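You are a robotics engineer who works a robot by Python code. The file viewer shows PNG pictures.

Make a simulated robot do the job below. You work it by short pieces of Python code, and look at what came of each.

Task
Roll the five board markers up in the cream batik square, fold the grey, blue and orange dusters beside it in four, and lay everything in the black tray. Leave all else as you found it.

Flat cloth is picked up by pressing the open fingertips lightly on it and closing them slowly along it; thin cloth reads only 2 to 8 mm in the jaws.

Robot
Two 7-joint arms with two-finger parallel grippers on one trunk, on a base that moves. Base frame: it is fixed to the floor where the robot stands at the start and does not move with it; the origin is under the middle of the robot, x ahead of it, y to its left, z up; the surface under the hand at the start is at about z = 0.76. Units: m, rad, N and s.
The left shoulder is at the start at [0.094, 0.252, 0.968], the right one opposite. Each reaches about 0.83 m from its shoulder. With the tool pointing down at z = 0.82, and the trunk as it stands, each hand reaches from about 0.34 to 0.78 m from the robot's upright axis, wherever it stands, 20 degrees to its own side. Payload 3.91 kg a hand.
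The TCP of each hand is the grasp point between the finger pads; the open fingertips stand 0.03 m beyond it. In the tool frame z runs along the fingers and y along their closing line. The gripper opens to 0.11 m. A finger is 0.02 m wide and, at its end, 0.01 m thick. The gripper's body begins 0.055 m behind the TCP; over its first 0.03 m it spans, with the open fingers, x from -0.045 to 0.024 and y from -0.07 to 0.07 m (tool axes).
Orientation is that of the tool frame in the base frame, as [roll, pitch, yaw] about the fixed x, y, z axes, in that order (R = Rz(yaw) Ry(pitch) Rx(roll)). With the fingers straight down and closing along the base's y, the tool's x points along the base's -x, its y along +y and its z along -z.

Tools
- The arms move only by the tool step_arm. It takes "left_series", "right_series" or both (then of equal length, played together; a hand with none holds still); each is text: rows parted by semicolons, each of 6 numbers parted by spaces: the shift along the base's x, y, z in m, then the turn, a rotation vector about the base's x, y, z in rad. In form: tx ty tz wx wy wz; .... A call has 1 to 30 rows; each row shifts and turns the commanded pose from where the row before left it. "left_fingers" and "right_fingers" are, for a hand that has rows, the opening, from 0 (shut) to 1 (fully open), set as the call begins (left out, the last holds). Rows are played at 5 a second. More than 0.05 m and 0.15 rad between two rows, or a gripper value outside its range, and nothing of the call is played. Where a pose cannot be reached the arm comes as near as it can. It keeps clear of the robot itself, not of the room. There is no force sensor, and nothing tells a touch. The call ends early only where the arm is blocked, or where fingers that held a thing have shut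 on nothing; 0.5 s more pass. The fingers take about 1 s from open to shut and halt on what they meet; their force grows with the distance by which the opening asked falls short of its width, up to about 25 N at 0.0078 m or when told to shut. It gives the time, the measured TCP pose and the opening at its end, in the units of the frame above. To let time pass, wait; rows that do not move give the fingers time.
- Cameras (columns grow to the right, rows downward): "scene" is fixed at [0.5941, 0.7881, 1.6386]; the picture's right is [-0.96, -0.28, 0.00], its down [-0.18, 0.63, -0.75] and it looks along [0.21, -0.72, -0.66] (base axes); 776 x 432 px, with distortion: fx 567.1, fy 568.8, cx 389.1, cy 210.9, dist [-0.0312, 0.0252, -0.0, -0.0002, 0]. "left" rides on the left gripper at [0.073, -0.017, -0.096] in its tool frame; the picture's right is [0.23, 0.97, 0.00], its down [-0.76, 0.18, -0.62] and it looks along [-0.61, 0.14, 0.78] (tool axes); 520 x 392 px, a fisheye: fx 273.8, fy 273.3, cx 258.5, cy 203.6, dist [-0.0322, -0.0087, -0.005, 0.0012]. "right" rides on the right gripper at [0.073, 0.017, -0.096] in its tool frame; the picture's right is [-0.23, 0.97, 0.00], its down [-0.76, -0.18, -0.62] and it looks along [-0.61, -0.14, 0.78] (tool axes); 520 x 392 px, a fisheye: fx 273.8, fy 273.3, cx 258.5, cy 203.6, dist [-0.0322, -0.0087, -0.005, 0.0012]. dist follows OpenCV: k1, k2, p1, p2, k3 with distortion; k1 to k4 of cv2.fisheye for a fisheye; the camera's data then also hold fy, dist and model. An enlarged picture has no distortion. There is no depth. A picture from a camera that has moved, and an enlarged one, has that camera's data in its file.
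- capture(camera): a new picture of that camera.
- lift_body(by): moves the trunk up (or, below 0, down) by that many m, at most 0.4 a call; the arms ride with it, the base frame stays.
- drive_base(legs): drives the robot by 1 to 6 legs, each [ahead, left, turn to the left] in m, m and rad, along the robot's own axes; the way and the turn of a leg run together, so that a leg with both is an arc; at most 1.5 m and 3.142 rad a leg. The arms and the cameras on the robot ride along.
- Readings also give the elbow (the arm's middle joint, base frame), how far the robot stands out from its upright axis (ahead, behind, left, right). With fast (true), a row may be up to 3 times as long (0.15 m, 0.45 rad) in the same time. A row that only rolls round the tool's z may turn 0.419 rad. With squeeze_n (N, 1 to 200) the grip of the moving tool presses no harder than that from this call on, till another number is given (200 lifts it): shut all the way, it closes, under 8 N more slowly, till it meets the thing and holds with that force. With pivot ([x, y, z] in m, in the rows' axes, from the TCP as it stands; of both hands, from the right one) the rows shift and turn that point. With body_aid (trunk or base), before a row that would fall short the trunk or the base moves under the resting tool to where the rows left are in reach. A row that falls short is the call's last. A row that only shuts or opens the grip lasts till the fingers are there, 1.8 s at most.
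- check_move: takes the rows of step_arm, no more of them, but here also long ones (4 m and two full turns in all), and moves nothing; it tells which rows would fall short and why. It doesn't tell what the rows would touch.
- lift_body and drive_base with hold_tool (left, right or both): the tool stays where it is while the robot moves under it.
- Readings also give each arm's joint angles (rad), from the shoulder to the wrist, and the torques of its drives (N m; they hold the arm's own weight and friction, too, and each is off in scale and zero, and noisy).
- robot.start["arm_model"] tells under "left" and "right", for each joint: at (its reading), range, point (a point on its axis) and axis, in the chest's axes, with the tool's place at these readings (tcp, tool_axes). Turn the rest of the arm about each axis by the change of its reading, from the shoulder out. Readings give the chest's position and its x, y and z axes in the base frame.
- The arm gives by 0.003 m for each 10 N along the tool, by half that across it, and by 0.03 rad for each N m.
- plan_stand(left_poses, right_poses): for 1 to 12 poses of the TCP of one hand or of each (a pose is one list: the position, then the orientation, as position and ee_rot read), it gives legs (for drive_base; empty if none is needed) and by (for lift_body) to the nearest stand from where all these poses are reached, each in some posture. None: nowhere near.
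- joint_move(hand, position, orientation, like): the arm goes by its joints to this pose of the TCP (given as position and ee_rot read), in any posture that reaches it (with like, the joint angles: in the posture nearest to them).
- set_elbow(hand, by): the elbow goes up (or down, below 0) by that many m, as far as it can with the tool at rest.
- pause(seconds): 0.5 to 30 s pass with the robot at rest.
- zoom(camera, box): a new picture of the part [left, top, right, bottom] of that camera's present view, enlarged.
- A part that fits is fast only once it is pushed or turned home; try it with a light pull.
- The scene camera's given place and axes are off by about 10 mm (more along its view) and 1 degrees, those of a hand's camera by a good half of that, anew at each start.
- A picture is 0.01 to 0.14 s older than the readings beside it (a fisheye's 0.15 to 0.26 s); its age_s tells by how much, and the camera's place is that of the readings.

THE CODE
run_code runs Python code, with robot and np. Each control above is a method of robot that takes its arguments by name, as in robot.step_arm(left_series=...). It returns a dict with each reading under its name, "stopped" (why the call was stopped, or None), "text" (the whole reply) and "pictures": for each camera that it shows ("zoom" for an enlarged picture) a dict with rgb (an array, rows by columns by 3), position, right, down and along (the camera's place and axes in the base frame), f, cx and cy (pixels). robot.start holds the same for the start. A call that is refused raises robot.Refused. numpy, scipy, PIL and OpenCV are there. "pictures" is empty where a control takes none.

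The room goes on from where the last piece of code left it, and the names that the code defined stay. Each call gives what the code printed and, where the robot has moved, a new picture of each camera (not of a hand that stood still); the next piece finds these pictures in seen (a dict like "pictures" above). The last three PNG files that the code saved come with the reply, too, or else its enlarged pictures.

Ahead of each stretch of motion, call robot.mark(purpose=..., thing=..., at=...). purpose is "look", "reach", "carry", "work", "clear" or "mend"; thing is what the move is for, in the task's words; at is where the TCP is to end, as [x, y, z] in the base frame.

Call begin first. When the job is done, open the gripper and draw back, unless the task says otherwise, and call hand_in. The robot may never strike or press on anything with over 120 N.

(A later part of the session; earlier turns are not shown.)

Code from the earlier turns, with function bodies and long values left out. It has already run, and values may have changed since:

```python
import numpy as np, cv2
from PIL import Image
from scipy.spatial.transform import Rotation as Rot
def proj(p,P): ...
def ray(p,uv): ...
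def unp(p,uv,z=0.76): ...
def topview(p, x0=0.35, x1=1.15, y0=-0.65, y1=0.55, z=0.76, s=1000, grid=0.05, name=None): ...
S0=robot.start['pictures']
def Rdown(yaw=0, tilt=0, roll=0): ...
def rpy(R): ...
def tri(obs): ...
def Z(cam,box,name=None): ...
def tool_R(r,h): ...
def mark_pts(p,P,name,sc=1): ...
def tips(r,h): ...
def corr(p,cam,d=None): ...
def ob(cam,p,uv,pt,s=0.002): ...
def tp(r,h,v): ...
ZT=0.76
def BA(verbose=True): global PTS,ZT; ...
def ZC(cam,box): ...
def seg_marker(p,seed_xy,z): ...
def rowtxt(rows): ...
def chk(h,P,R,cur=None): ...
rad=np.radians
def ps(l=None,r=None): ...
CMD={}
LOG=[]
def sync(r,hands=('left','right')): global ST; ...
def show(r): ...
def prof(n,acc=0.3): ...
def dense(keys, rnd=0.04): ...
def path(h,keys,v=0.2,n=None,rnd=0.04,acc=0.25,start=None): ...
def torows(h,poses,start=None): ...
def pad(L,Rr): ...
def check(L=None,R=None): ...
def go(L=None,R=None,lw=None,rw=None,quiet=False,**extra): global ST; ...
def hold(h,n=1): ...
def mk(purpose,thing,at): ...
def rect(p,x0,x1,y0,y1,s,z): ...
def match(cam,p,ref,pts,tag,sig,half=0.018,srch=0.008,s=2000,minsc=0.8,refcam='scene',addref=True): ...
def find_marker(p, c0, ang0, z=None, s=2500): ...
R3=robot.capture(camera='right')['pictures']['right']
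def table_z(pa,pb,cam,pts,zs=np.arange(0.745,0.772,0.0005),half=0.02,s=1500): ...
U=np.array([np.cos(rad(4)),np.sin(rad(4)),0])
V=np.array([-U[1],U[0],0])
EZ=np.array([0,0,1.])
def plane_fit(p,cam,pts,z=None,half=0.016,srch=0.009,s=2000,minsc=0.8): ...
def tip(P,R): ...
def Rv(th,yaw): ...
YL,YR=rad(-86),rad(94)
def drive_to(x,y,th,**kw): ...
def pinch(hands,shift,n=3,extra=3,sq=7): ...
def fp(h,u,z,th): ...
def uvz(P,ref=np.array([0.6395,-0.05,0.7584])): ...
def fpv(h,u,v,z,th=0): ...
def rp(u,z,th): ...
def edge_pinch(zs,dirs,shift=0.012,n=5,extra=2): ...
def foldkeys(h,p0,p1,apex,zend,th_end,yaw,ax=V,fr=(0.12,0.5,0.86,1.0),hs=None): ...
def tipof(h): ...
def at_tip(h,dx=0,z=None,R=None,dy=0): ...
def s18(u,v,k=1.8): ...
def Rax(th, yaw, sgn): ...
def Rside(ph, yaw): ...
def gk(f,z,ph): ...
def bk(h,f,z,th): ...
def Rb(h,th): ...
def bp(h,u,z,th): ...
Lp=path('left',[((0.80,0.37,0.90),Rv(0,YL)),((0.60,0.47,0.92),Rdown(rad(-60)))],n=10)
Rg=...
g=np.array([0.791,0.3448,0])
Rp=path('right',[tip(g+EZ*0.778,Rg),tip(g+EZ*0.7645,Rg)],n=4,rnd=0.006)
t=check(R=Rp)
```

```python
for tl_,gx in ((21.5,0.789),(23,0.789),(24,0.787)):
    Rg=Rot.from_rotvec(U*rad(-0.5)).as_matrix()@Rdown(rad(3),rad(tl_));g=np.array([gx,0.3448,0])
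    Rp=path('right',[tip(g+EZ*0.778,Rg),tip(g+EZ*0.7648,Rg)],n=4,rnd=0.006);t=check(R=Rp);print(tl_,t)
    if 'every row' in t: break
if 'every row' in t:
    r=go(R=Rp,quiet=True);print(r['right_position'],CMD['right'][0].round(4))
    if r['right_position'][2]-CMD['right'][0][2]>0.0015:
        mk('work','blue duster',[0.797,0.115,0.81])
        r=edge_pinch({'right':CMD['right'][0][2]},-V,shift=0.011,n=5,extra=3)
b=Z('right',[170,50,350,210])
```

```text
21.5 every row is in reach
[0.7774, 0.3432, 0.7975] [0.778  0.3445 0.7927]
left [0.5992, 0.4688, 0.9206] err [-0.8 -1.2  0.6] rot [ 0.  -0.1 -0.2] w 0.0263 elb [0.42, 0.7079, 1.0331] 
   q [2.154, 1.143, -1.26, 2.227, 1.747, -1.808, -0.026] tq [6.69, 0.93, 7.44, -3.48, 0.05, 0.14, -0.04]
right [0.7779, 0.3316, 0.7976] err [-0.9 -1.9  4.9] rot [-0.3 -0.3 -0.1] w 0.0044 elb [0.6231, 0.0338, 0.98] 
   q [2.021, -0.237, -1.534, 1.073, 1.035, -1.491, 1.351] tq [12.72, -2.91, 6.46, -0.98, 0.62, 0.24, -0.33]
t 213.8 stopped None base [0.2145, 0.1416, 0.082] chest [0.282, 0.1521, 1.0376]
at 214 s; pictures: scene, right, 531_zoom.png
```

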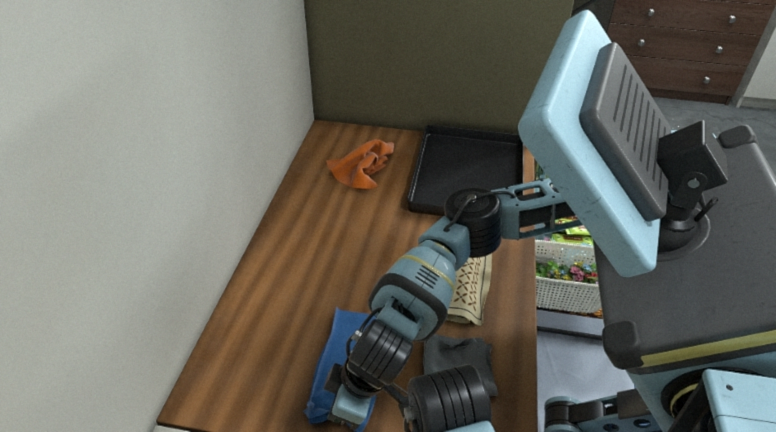

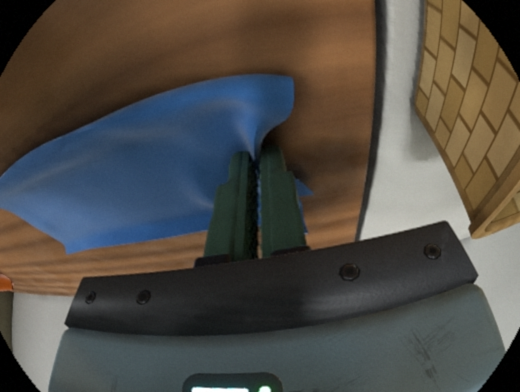

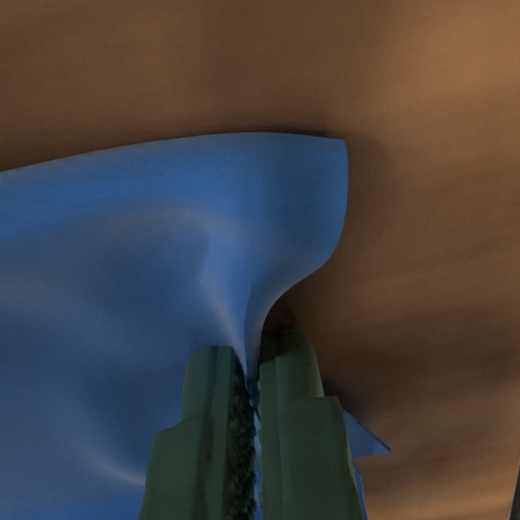

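```python
r=go(R=hold('right',1),rw=0,squeeze_n=12,quiet=True);print(r['right_width'])
G0=tipof('right');G0[1]-=0.001;G1=np.array([0.799,0.136,0]);Rg0=CMD['right'][1];Ax_=np.array([np.cos(rad(3)),np.sin(rad(3)),0])
def gk(f,z,ph): return tip(np.r_[G0[:2]+(G1[:2]-G0[:2])*f,0.766+z],Rot.from_rotvec(Ax_*rad(ph)).as_matrix()@Rg0)
r=go(R=path('right',[gk(0.2,0.05,10)],n=5))
b=Z('right',[130,30,400,250]);ZS=ZC('scene',[280,340,420,432])
```

```text
0.0044
left [0.5996, 0.4689, 0.9204] err [-0.4 -1.1  0.4] rot [ 0.  -0.1 -0.2] w 0.0263 elb [0.42, 0.7079, 1.0331] 
   q [2.154, 1.143, -1.258, 2.227, 1.749, -1.81, -0.024] tq [6.67, 0.15, 7.13, -2.89, -0.06, -0.06, -0.06]
right [0.7794, 0.2866, 0.8439] err [-1.5 -1.7  0.4] rot [-0.2 -0.3 -0.1] w 0.0044 elb [0.6472, -0.0461, 0.9899] 
   q [2.049, 0.012, -1.442, 1.408, 1.077, -1.463, 1.442] tq [17.87, -2.5, 10.45, -0.63, -0.03, 0.19, -0.38]
t 215.7 stopped None base [0.2145, 0.1416, 0.08] chest [0.2827, 0.1523, 1.0372]
at 216 s; pictures: scene, right, 535_zoom.png, 536_zoom.png
```

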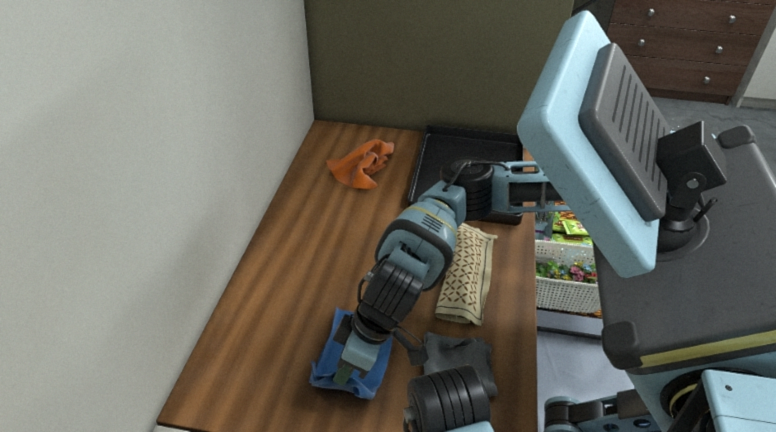

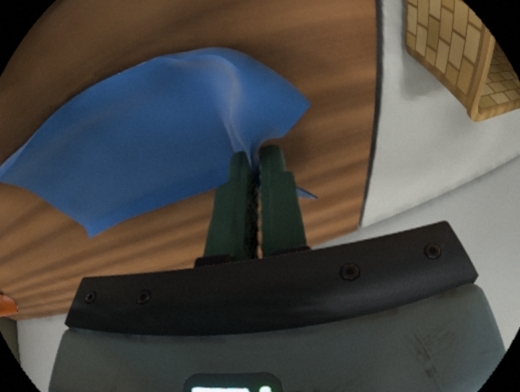

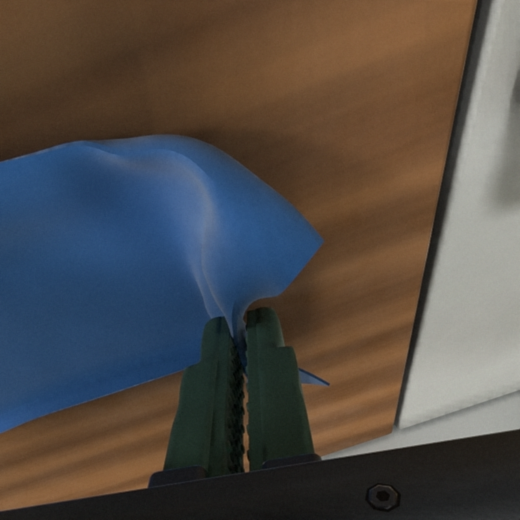

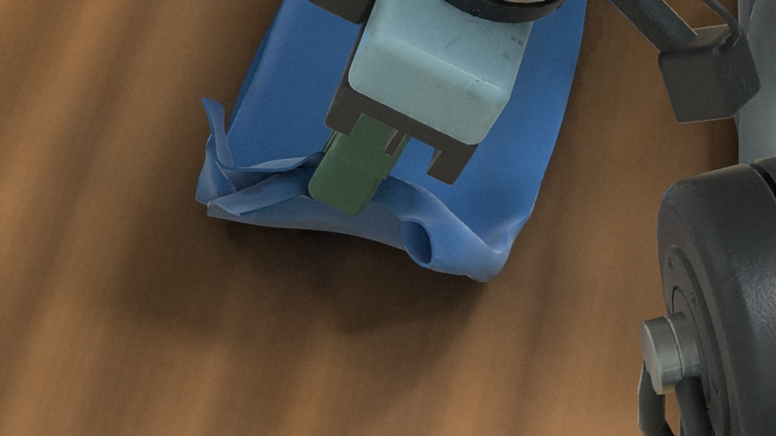

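```python
def hand_pts(pose,h='right'):
    p,R=pose;s=1 if h=='right' else -1
    pts=[(x,y,z) for x in(-0.045,0.024) for y in(-0.06,0.06) for z in(-0.055,-0.1)]+[(0.073+dx,s*0.017+dy,-0.096+dz) for dx in(-0.02,0.03) for dy in(-0.025,0.025) for dz in(-0.03,0.02)]
    return p+np.array(pts)@R.T
for ph in (40,48):
    H=hand_pts(gk(1,0.026,ph));print(ph,H[np.argsort(H[:,2])[:3]].round(3).tolist())
Rp=path('right',[gk(0.48,0.088,23),gk(0.85,0.048,40),gk(0.98,0.03,45)],n=13,rnd=0.035)
t=check(R=Rp);print(t)
H=hand_pts(Rp[-1])
if 'every row' in t and H[:,2].min()>0.802:
    r=go(R=Rp)
    b=ZC('right',[100,0,400,270]);ZS=ZC('scene',[290,290,420,400])
```

```text
40 [[0.75, 0.042, 0.808], [0.815, 0.03, 0.828], [0.667, 0.084, 0.834]]
48 [[0.75, 0.041, 0.795], [0.815, 0.026, 0.812], [0.736, 0.009, 0.824]]
every row is in reach
left [0.5997, 0.4689, 0.9203] err [-0.3 -1.1  0.3] rot [ 0.  -0.1 -0.2] w 0.0263 elb [0.42, 0.7081, 1.0319] 
   q [2.154, 1.143, -1.258, 2.227, 1.749, -1.81, -0.024] tq [6.7, 0.74, 7.31, -3.67, -0.06, 0.05, -0.17]
right [0.789, 0.1183, 0.8163] err [ 0.1 -1.5  0.4] rot [-0.2 -0.  -0.1] w 0.0039 elb [0.576, -0.277, 0.9099] 
   q [1.682, 0.723, -1.201, 1.888, 1.19, -0.869, 1.274] tq [14.46, 1.02, 10.81, 1.29, 0.13, 0.7, -0.25]
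t 218.6 stopped None base [0.2145, 0.1416, 0.08] chest [0.2828, 0.1524, 1.0372]
at 219 s; pictures: scene, right, 540_zoom.png, 541_zoom.png
```

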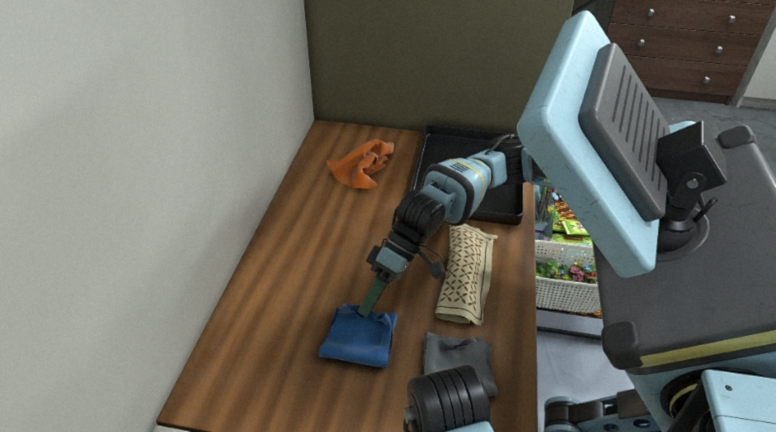

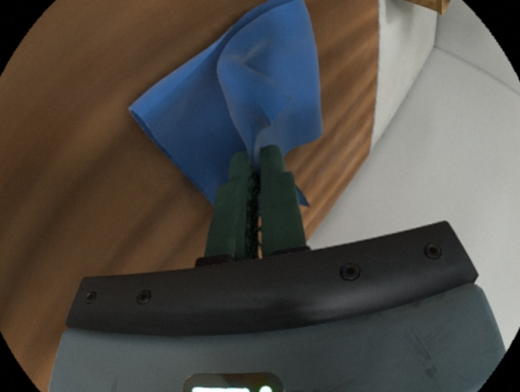

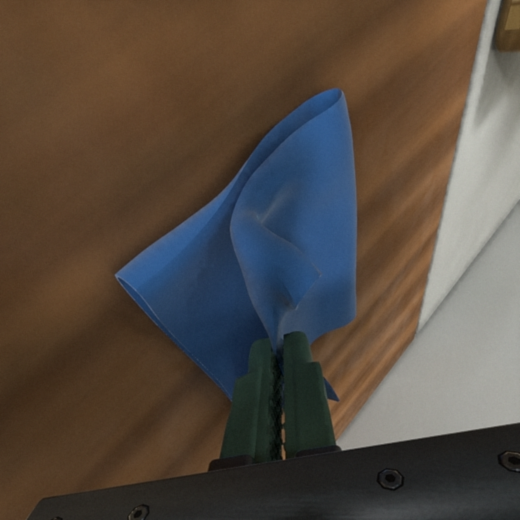

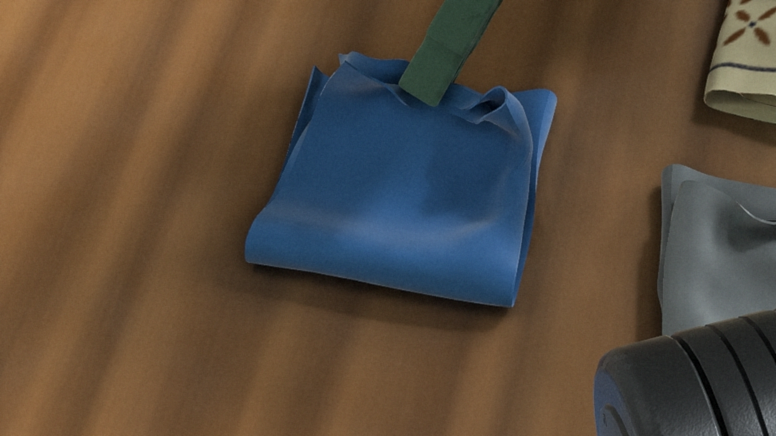

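```python
print('S2',unp(ZS,[(250,263),(380,286),(512,306)],ZT+0.004).round(4),'corners',unp(ZS,[(316,67),(555,92)],ZT+0.005).round(4),tipof('right'))
mk('clear','blue duster',[0.79,0.06,0.85])
t0=tipof('right');R=CMD['right'][1]
def gR(ph,tl): return Rot.from_rotvec(Ax_*rad(ph)).as_matrix()@Rdown(rad(3),rad(tl))
r=go(R=[tip(t0-EZ*0.003*(i+1)-U*0.002*(i+1),R) for i in range(2)],rw=0.022,squeeze_n=200,quiet=True);print(r['right_width'])
t0=tipof('right')
Rp=path('right',[tip(np.r_[(t0-V*0.018-U*0.008)[:2],0.783],gR(18,12)),tip(np.r_[(t0-V*0.05-U*0.016)[:2],0.779],gR(4,4))],n=8,rnd=0.015)
Rp+=path('right',[tip(np.r_[(t0-V*0.065-U*0.016)[:2],0.825],gR(0,0))],n=4,start=Rp[-1])
t=check(R=Rp);print(t)
if 'every row' in t:
    r=go(R=Rp)
    b=ZC('right',[230,30,480,270]);ZS=ZC('scene',[300,290,420,380]);topview(ZS,0.70,0.88,0.07,0.27,z=ZT+0.008,s=3000,grid=0.01,name='a.png')
    Image.fromarray(b['rgb']).save('b.png');Image.fromarray(ZS['rgb']).save('c.png')
```

```text
S2 [[0.8567 0.2311 0.7604]
 [0.7946 0.227  0.7604]
 [0.733  0.2212 0.7604]] corners [[0.8646 0.1132 0.7614]
 [0.7444 0.0966 0.7614]] [0.79881535 0.13993654 0.796     ]
0.0218
every row is in reach
left [0.5996, 0.4688, 0.9204] err [-0.4 -1.2  0.4] rot [ 0.  -0.1 -0.2] w 0.0263 elb [0.4199, 0.7079, 1.0331] 
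   q [2.154, 1.143, -1.26, 2.227, 1.747, -1.81, -0.024] tq [6.77, 0.93, 6.88, -3.41, -0.02, 0.1, -0.06]
right [0.7832, 0.0723, 0.8556] err [-0.2 -1.4  0.6] rot [ 0.2 -0.3  0. ] w 0.0218 elb [0.6368, -0.1972, 0.9999] 
   q [2.066, 0.469, -1.367, 1.58, 1.477, -1.723, 1.121] tq [17.94, -1.49, 10.54, -1.12, 0.26, 0.0, -0.32]
t 222.3 stopped None base [0.2145, 0.1416, 0.08] chest [0.2826, 0.1523, 1.0375]
at 222 s; pictures: scene, right, a.png, b.png, c.png
```

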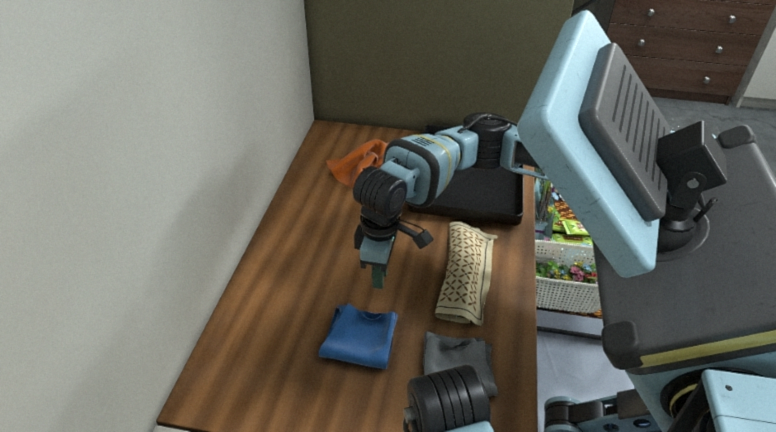

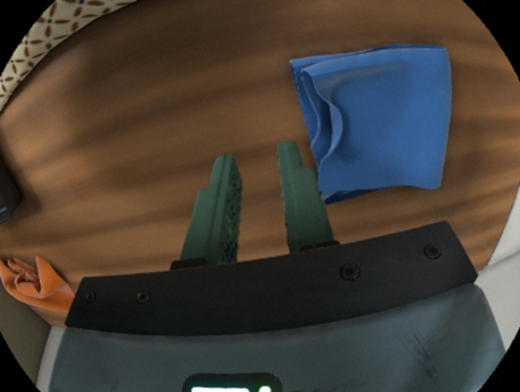

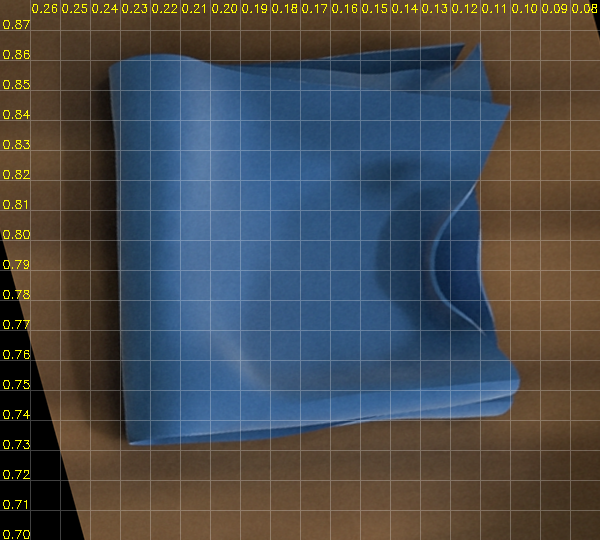

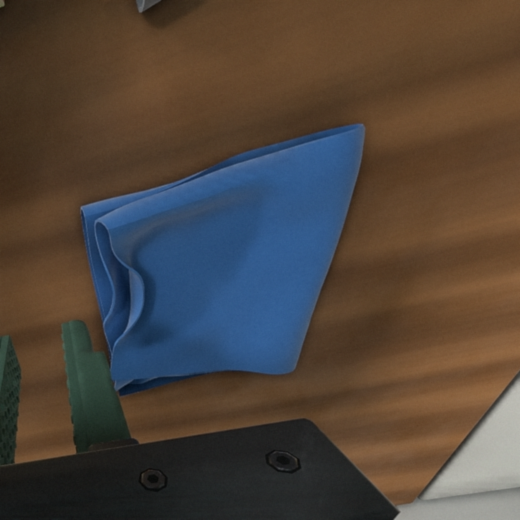

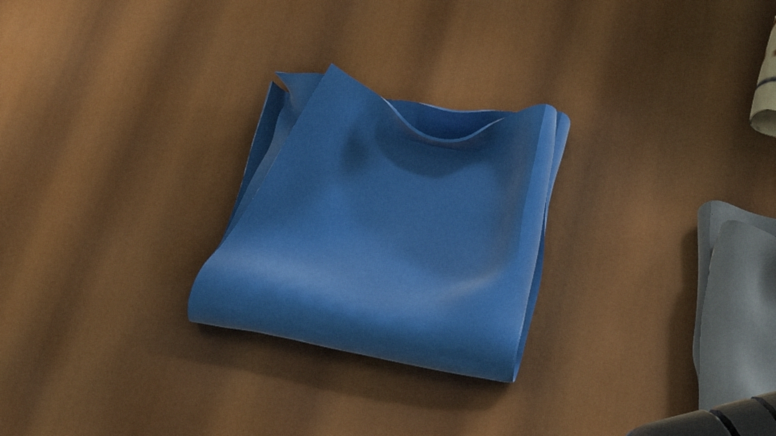

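```python
ZO=ZC('scene',[320,132,402,195]);Image.fromarray(cv2.resize(ZO['rgb'],None,fx=1.6,fy=1.6,interpolation=cv2.INTER_CUBIC)).save('a.png')
im=R3['rgb'][190:320,0:150];Image.fromarray(cv2.resize(np.clip(im*1.4,0,255).astype(np.uint8),None,fx=5,fy=5,interpolation=cv2.INTER_CUBIC)).save('b.png')
P_=[r for r in LOG if r['pictures'].get('right') is not None and abs(r['right_position'][0]-0.9168)<0.002][0]['pictures']['right']
im=P_['rgb'][120:290,15:250];Image.fromarray(cv2.resize(np.clip(im*1.4,0,255).astype(np.uint8),None,fx=4,fy=4,interpolation=cv2.INTER_CUBIC)).save('c.png')
```

```text
Traceback (most recent call last):
  File "code109", line 4, in <module>
    P_=[r for r in LOG if r['pictures'].get('right') is not None and abs(r['right_position'][0]-0.9168)<0.002][0]['pictures']['right']
       ~~~~~~~~~~~~~~~~~~~~~~~~~~~~~~~~~~~~~~~~~~~~~~~~~~~~~~~~~~~~~~~~~~~~~~~~~~~~~~~~~~~~~~~~~~~~~~~~~~~~~~~^^^
IndexError: list index out of range
at 222 s; pictures: a.png, b.png
```

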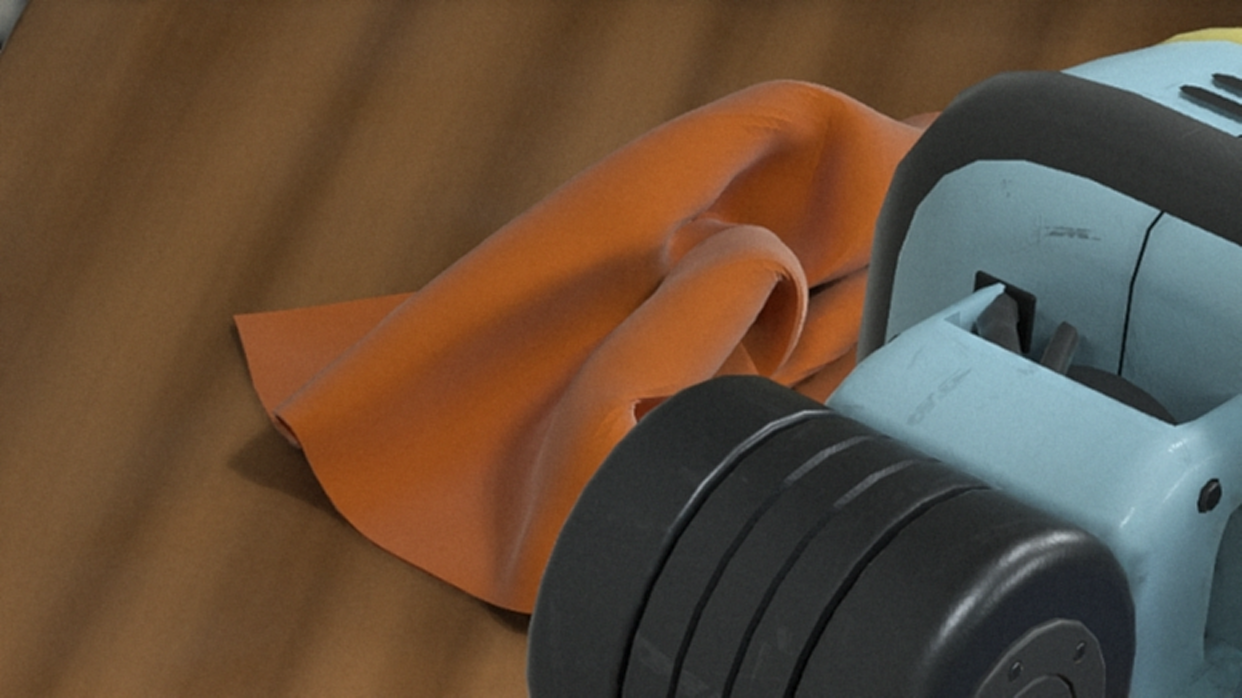

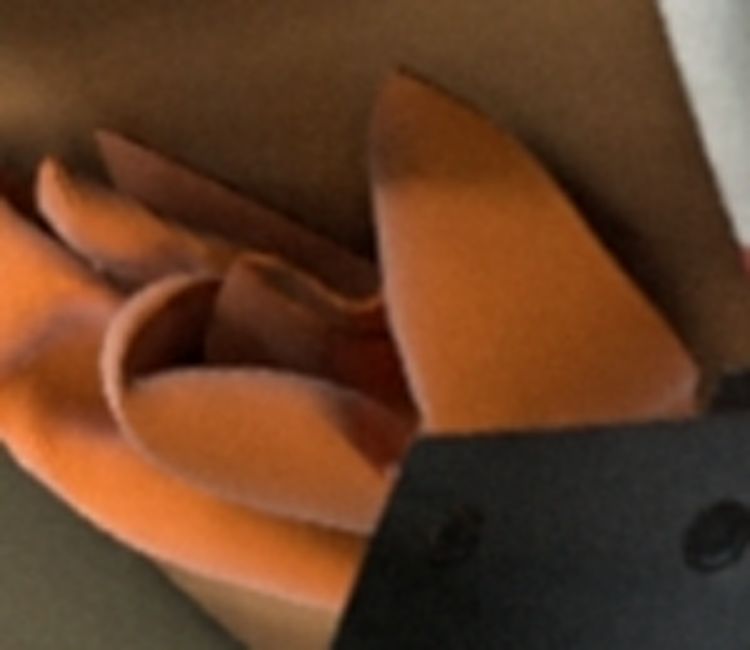

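```python
print(unp(corr(za_ if 'za_' in dir() else S0['scene'],'scene'),[(377,185)],ZT+0.003).round(4))
mk('reach','orange duster',[0.91,-0.29,0.796])
r=drive_to(0.19,0.02,0.0)
Rg=Rdown(rad(22),rad(12));g=np.array([0.915,-0.29,0])
Rp=path('right',[tip(g+EZ*0.84-U*0.03,Rg),tip(g+EZ*0.812,Rg)],n=9)
t=check(R=Rp+[tip(g+EZ*0.765,Rg)]);print(t)
if 'every row' in t:
    r=go(R=Rp,rw=0.028)
    b=ZC('right',[90,40,380,290]);topview(b,0.86,1.0,-0.40,-0.23,z=0.765,s=4000,grid=0.01,name='a.png');Image.fromarray(b['rgb']).save('b.png')
```

```text
[[ 0.8947 -0.2872  0.7594]]
left [0.5993, 0.3173, 0.9205] err [0. 0. 0.] rot [0. 0. 0.] w 0.0263 elb [0.4392, 0.57, 1.033] 
   q [2.154, 1.143, -1.26, 2.227, 1.749, -1.81, -0.024] tq [6.88, 0.62, 7.08, -3.14, -0.07, 0.08, -0.09]
right [0.7504, -0.0924, 0.8555] err [0. 0. 0.] rot [0. 0. 0.] w 0.0218 elb [0.5841, -0.3489, 0.9999] 
   q [2.066, 0.468, -1.368, 1.58, 1.475, -1.724, 1.122] tq [17.77, -0.91, 10.52, -0.65, 0.23, 0.07, -0.34]
t 224.3 stopped None base [0.1926, 0.0288, 0.007] chest [0.2583, 0.0265, 1.0375]
every row is in reach
left [0.5992, 0.3172, 0.9205] err [-0.1 -0.1  0. ] rot [0. 0. 0.] w 0.0263 elb [0.4391, 0.5689, 1.0329] 
   q [2.152, 1.143, -1.26, 2.227, 1.745, -1.808, -0.026] tq [6.47, 0.76, 7.1, -4.12, -0.1, 0.1, -0.14]
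right [0.9097, -0.2926, 0.841] err [ 0.5 -0.3 -0.3] rot [ 0.1 -0.   0.1] w 0.0278 elb [0.5733, -0.3749, 1.0021] 
   q [2.059, 0.552, -1.309, 0.89, 1.386, -1.459, -0.07] tq [19.36, 0.22, 8.11, 0.01, 0.14, 0.32, -0.29]
t 226.7 stopped None base [0.1926, 0.0285, 0.007] chest [0.2583, 0.0263, 1.0384]
at 227 s; pictures: scene, right, left, a.png, b.png
```

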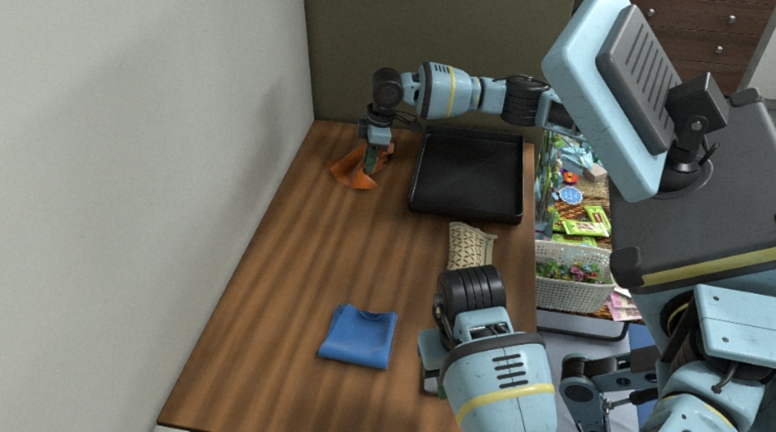

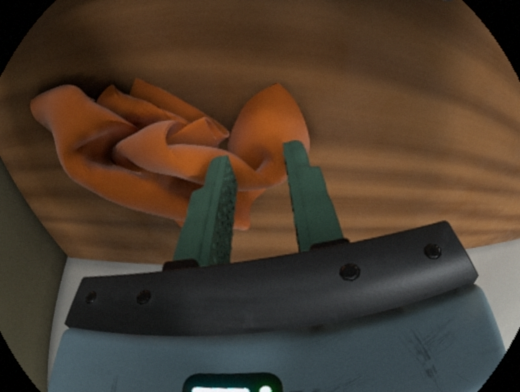

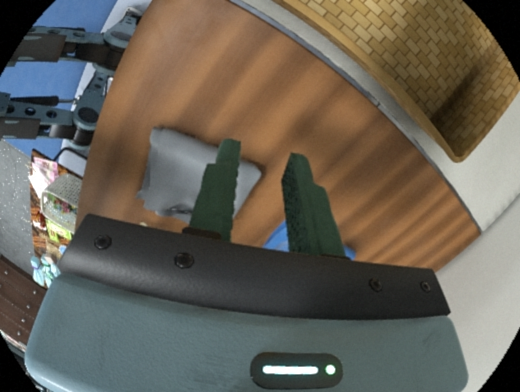

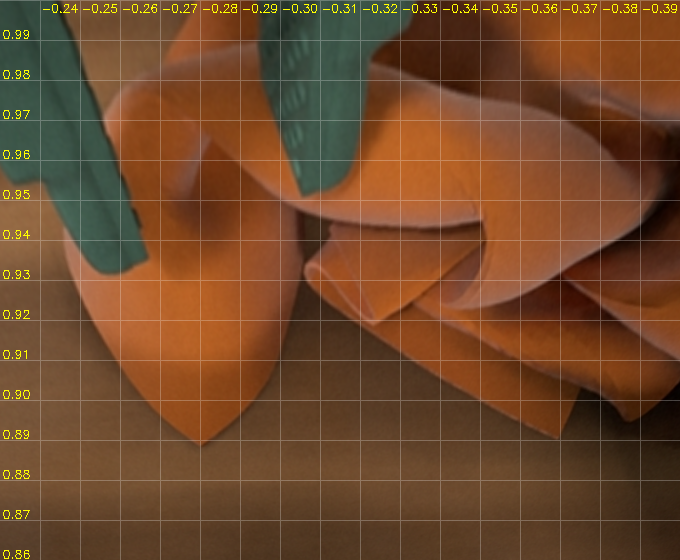

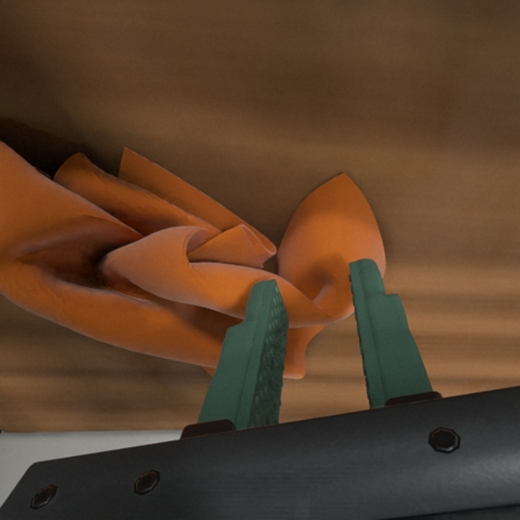

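```python
dAB=np.array([np.cos(rad(41)),np.sin(rad(41)),0]);nin=np.array([dAB[1],-dAB[0],0])
A_=np.array([0.8895,-0.280,0]);g=A_+dAB*0.020+nin*0.0100;Rg=Rdown(rad(41),rad(7))
Rp=path('right',[tip(g+EZ*0.79,Rg),tip(g+EZ*0.7635,Rg)],n=7,rnd=0.012);t=check(R=Rp);print(t)
if 'every row' in t:
    r=go(R=Rp,rw=0.03)
    b=Z('right',[170,50,350,210])
```

```text
every row is in reach
left [0.5986, 0.3176, 0.9202] err [-0.7  0.3 -0.3] rot [0. 0. 0.] w 0.0263 elb [0.4391, 0.5689, 1.0329] 
   q [2.15, 1.143, -1.26, 2.227, 1.745, -1.806, -0.026] tq [6.81, 0.62, 6.86, -3.51, 0.04, 0.05, -0.13]
right [0.909, -0.2764, 0.7977] err [0.6 0.4 4.4] rot [-0.5 -0.4  0.1] w 0.0299 elb [0.5861, -0.3401, 0.9872] 
   q [2.018, 0.438, -1.319, 0.712, 1.384, -1.475, -0.464] tq [16.16, -1.28, 6.07, -0.65, 0.37, 0.16, -0.36]
t 228.7 stopped None base [0.1926, 0.0285, 0.007] chest [0.2575, 0.0266, 1.0384]
at 229 s; pictures: scene, right, 557_zoom.png
```

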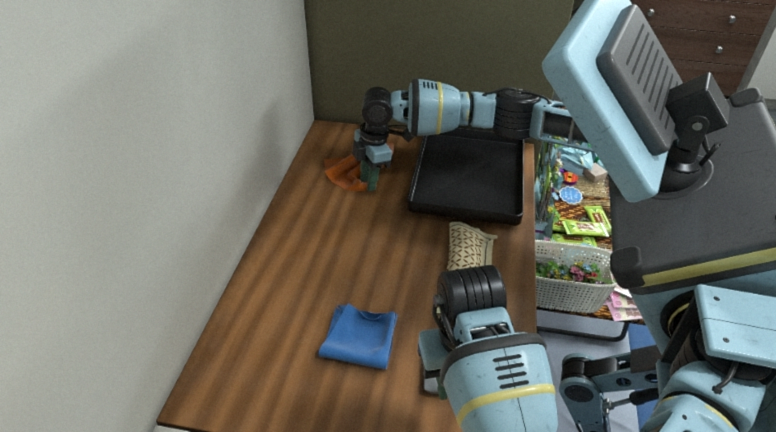

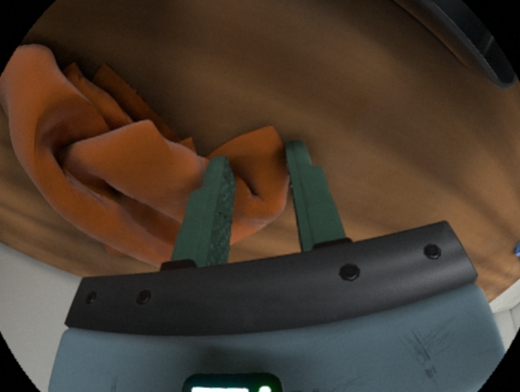

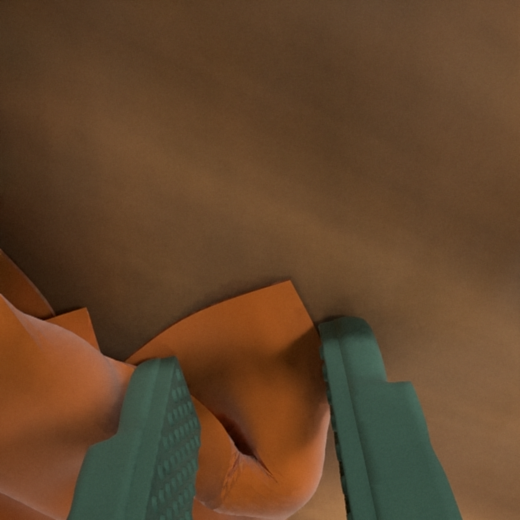

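```python
print(CMD, nin, dAB, A_)
ps_=robot.capture(camera='scene')['pictures']['scene']
pr_=robot.capture(camera='right')['pictures']['right']
from PIL import Image
Image.fromarray(ps_['rgb']).resize((1552,864),Image.LANCZOS).save('a.png')
Image.fromarray(pr_['rgb']).resize((1040,784),Image.LANCZOS).save('b.png')
```

```text
{'left': (array([0.5993, 0.3173, 0.9205]), array([[-4.27028182e-01,  9.04237169e-01,  1.44013779e-03],
       [ 9.04238316e-01,  4.27027640e-01,  6.80107679e-04],
       [-1.08420217e-19,  1.59265292e-03, -9.99998732e-01]])), 'right': (array([ 0.9083955 , -0.27682452,  0.79327638]), array([[-7.49084089e-01, -6.56059029e-01,  9.19759610e-02],
       [-6.51168864e-01,  7.54709580e-01,  7.99534831e-02],
       [-1.21869343e-01,  1.38777878e-17, -9.92546152e-01]]))} [ 0.65605903 -0.75470958  0.        ] [0.75470958 0.65605903 0.        ] [ 0.8895 -0.28    0.    ]
at 229 s; pictures: a.png, b.png
```

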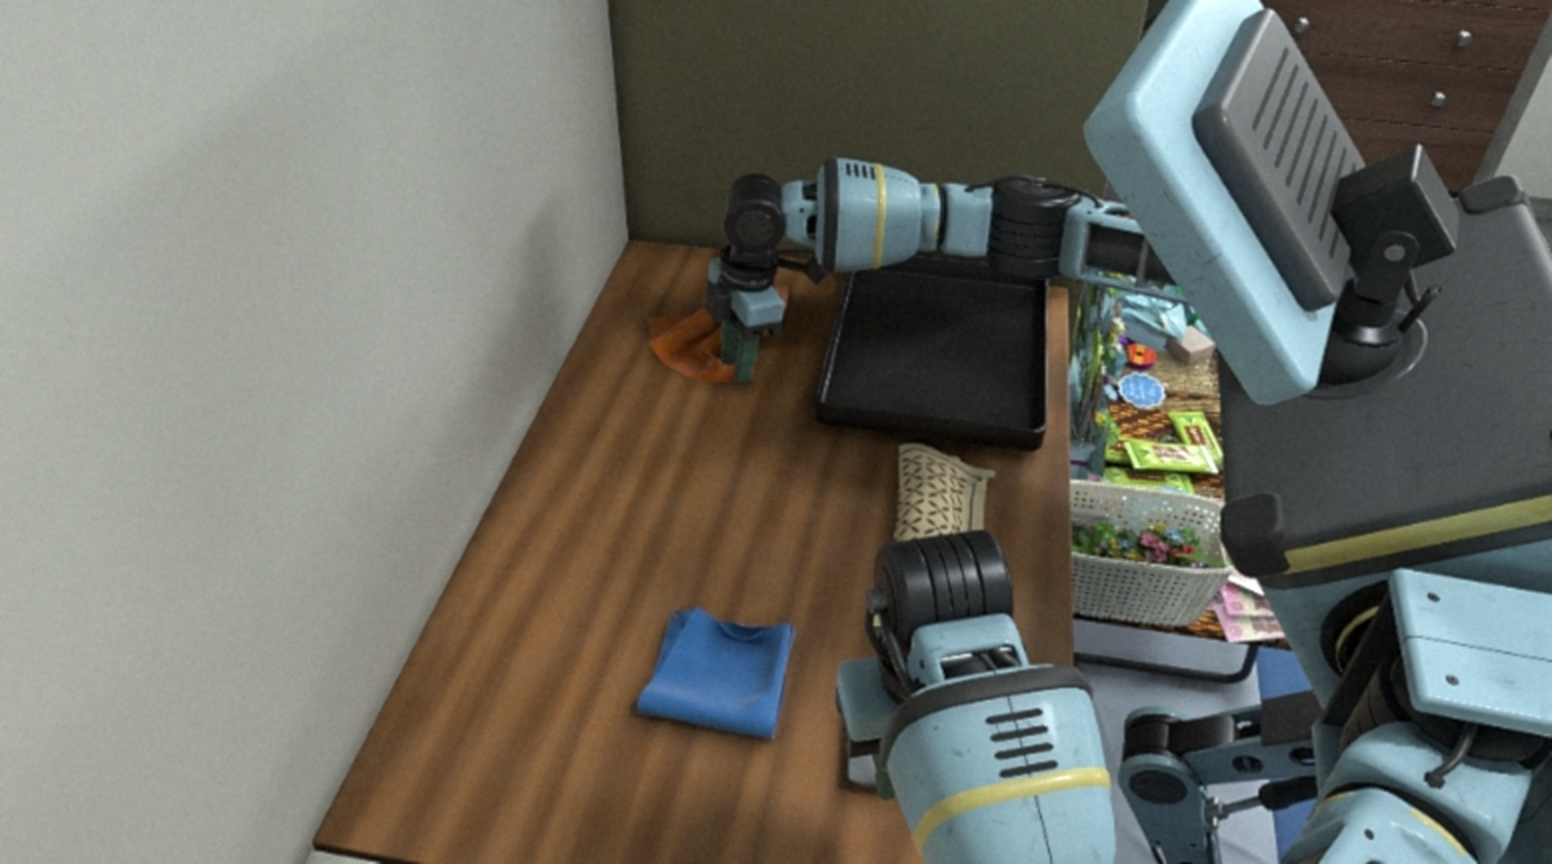

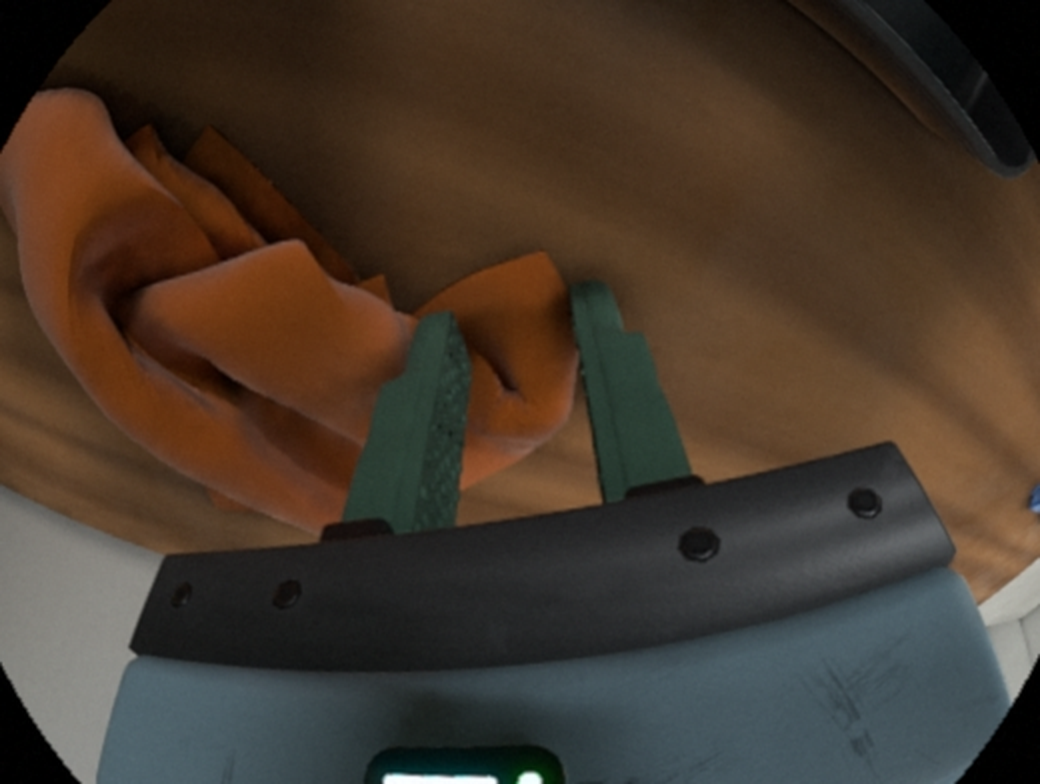

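```python
import dis
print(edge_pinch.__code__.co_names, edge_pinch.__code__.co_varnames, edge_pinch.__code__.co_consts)
mk('reach','orange duster',[0.915,-0.285,0.795])
r=edge_pinch({'right':0.7942}, nin, shift=0.011)
ZC('right',[170,80,370,260])
```

```text
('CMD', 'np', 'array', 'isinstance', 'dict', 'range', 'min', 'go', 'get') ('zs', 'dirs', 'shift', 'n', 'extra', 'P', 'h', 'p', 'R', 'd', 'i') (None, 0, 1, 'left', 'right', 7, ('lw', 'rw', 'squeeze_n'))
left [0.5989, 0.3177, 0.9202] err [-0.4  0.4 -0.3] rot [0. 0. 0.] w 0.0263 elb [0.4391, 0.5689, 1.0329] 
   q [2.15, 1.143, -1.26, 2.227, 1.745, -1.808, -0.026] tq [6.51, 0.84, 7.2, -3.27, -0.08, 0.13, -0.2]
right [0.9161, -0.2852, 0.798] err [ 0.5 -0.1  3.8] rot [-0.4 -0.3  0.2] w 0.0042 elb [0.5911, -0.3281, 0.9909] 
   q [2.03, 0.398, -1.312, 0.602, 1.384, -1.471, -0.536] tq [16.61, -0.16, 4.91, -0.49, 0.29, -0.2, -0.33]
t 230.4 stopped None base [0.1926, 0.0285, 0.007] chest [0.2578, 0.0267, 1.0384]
at 230 s; pictures: scene, right, 562_zoom.png
```

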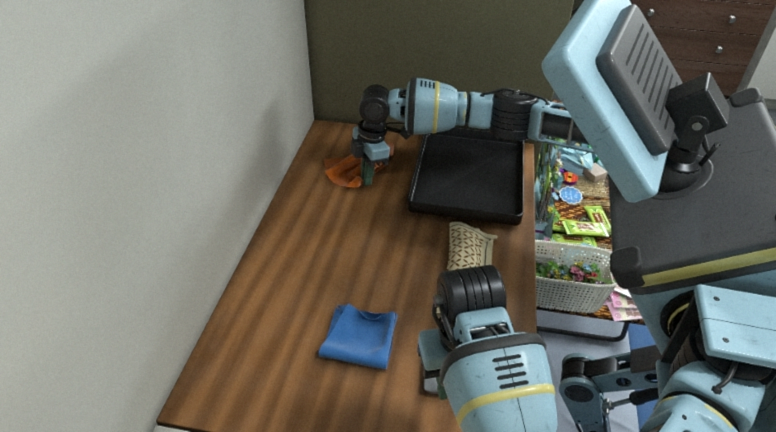

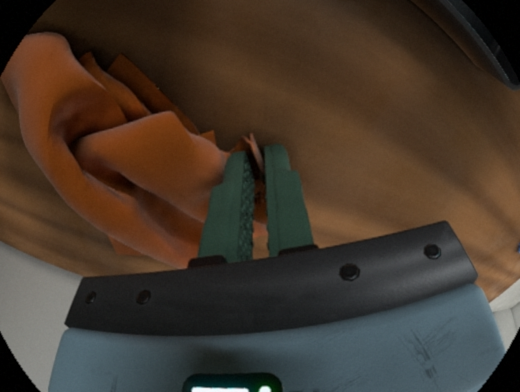

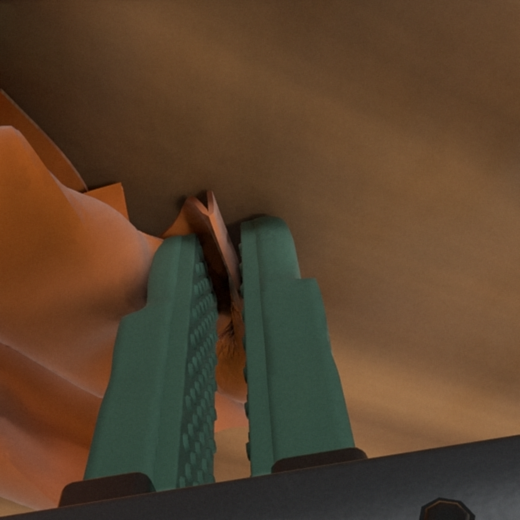

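```python
print(np.round(Rv(rad(-25),rad(94)),3)); print(np.round(Rv(-25,94),3)); print(np.round(Rdown(rad(41),rad(7)),3)); print(YL,YR)
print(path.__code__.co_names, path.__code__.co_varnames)
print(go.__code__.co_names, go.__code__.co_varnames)
print(tipof('right'))
```

```text
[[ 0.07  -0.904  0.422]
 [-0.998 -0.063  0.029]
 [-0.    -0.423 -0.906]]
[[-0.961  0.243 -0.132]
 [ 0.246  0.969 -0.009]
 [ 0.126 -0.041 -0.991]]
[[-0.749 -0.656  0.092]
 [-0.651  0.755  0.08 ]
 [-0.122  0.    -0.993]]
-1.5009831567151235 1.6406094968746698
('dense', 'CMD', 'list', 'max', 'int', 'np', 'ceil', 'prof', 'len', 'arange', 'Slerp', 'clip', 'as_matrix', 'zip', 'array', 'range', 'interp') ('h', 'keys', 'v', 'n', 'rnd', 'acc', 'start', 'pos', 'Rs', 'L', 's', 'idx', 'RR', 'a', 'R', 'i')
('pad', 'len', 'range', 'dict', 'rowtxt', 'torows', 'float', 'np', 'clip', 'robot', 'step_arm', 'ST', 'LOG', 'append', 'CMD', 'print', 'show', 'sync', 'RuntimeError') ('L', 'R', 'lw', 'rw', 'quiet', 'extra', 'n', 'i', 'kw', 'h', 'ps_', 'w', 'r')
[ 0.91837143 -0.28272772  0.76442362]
at 230 s; pictures: none, as the robot has not moved
```

```python
R0=CMD['right'][1]
keys=[tip(np.array([0.915,-0.28,0.86]),R0), tip(np.array([0.895,-0.235,1.02]),Rdown(rad(60),rad(8),0)), tip(np.array([0.86,-0.15,1.12]),Rv(rad(-15),rad(85))), tip(np.array([0.83,-0.07,1.15]),Rv(rad(-22),YR))]
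Rr=path('right',keys,v=0.18)
print(len(Rr)); print(check(None,Rr))
```

```text
18
every row is in reach
at 230 s; pictures: scene
```

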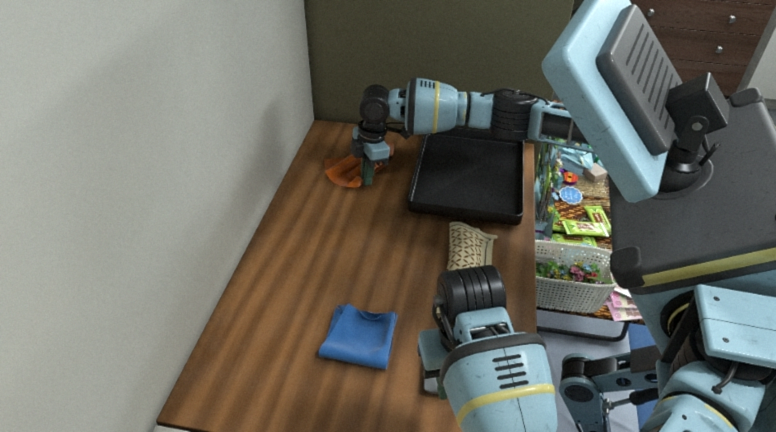

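```python
mk('carry','orange duster',list(Rr[-1][0]))
r=go(None,Rr,rw=0.0,squeeze_n=15)
robot.pause(seconds=0.6)
sc=ZC('scene',[270,20,470,250])
```

```text
left [0.5993, 0.3174, 0.9203] err [ 0.   0.1 -0.2] rot [0. 0. 0.] w 0.0263 elb [0.4391, 0.5689, 1.0329] 
   q [2.154, 1.141, -1.26, 2.227, 1.749, -1.81, -0.024] tq [6.98, 1.38, 6.54, -3.22, 0.02, 0.15, -0.15]
right [0.8188, -0.0704, 1.178] err [0.  0.4 0.2] rot [-0.2  0.1 -0.1] w 0.0029 elb [0.567, -0.2591, 1.1851] 
   q [2.642, 0.188, -1.278, 0.965, 1.482, -1.861, -0.855] tq [17.75, -0.64, 7.87, -1.87, -0.01, 0.35, -0.31]
t 234.4 stopped None base [0.1926, 0.0286, 0.007] chest [0.2583, 0.0267, 1.0374]
at 235 s; pictures: scene, right, 568_zoom.png
```

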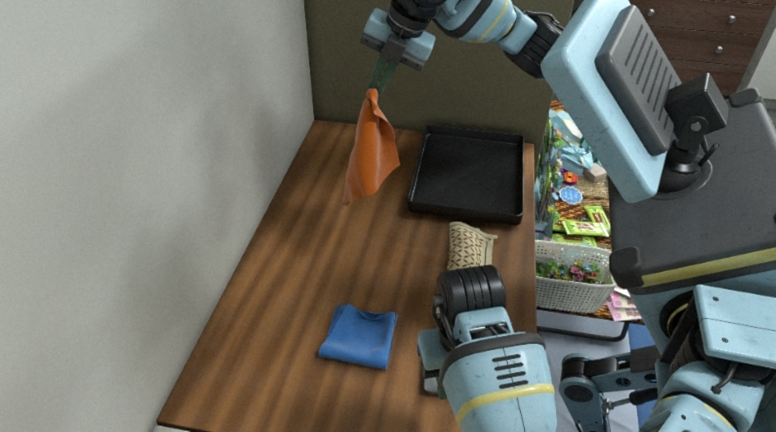

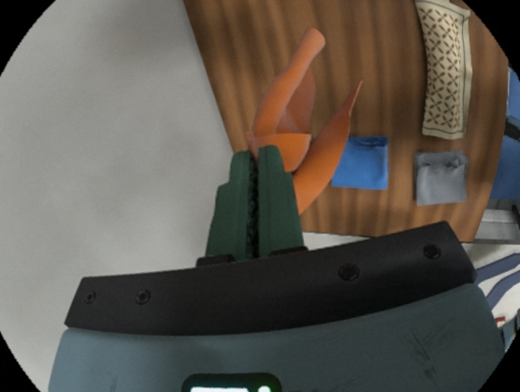

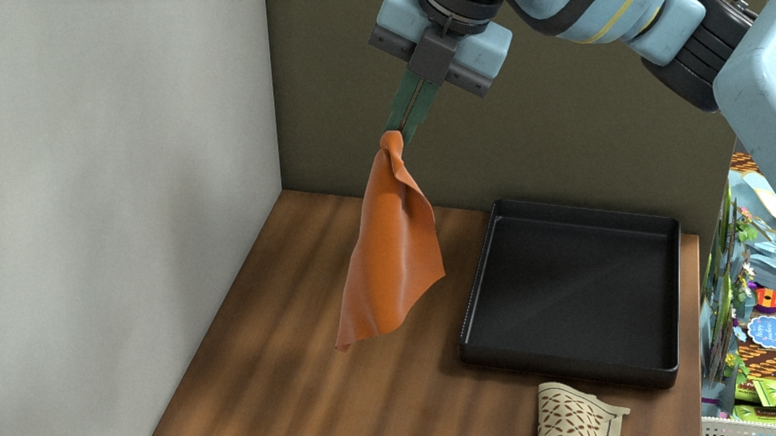

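```python
sc=ZC('scene',[320,75,430,215]); rc=ZC('right',[215,10,395,230])
def crop(p,box,s,name):
    im=Image.fromarray(p['rgb']).crop(box); im=im.resize((int(im.width*s),int(im.height*s)),Image.LANCZOS); im.save(name)
print(sc['rgb'].shape, rc['rgb'].shape)
crop(sc,(200,0,576,432),2.2,'a.png'); crop(rc,(0,0,rc['rgb'].shape[1],rc['rgb'].shape[0]),2,'b.png')
```

```text
(436, 776, 3) (520, 520, 3)
at 236 s; pictures: a.png, b.png
```

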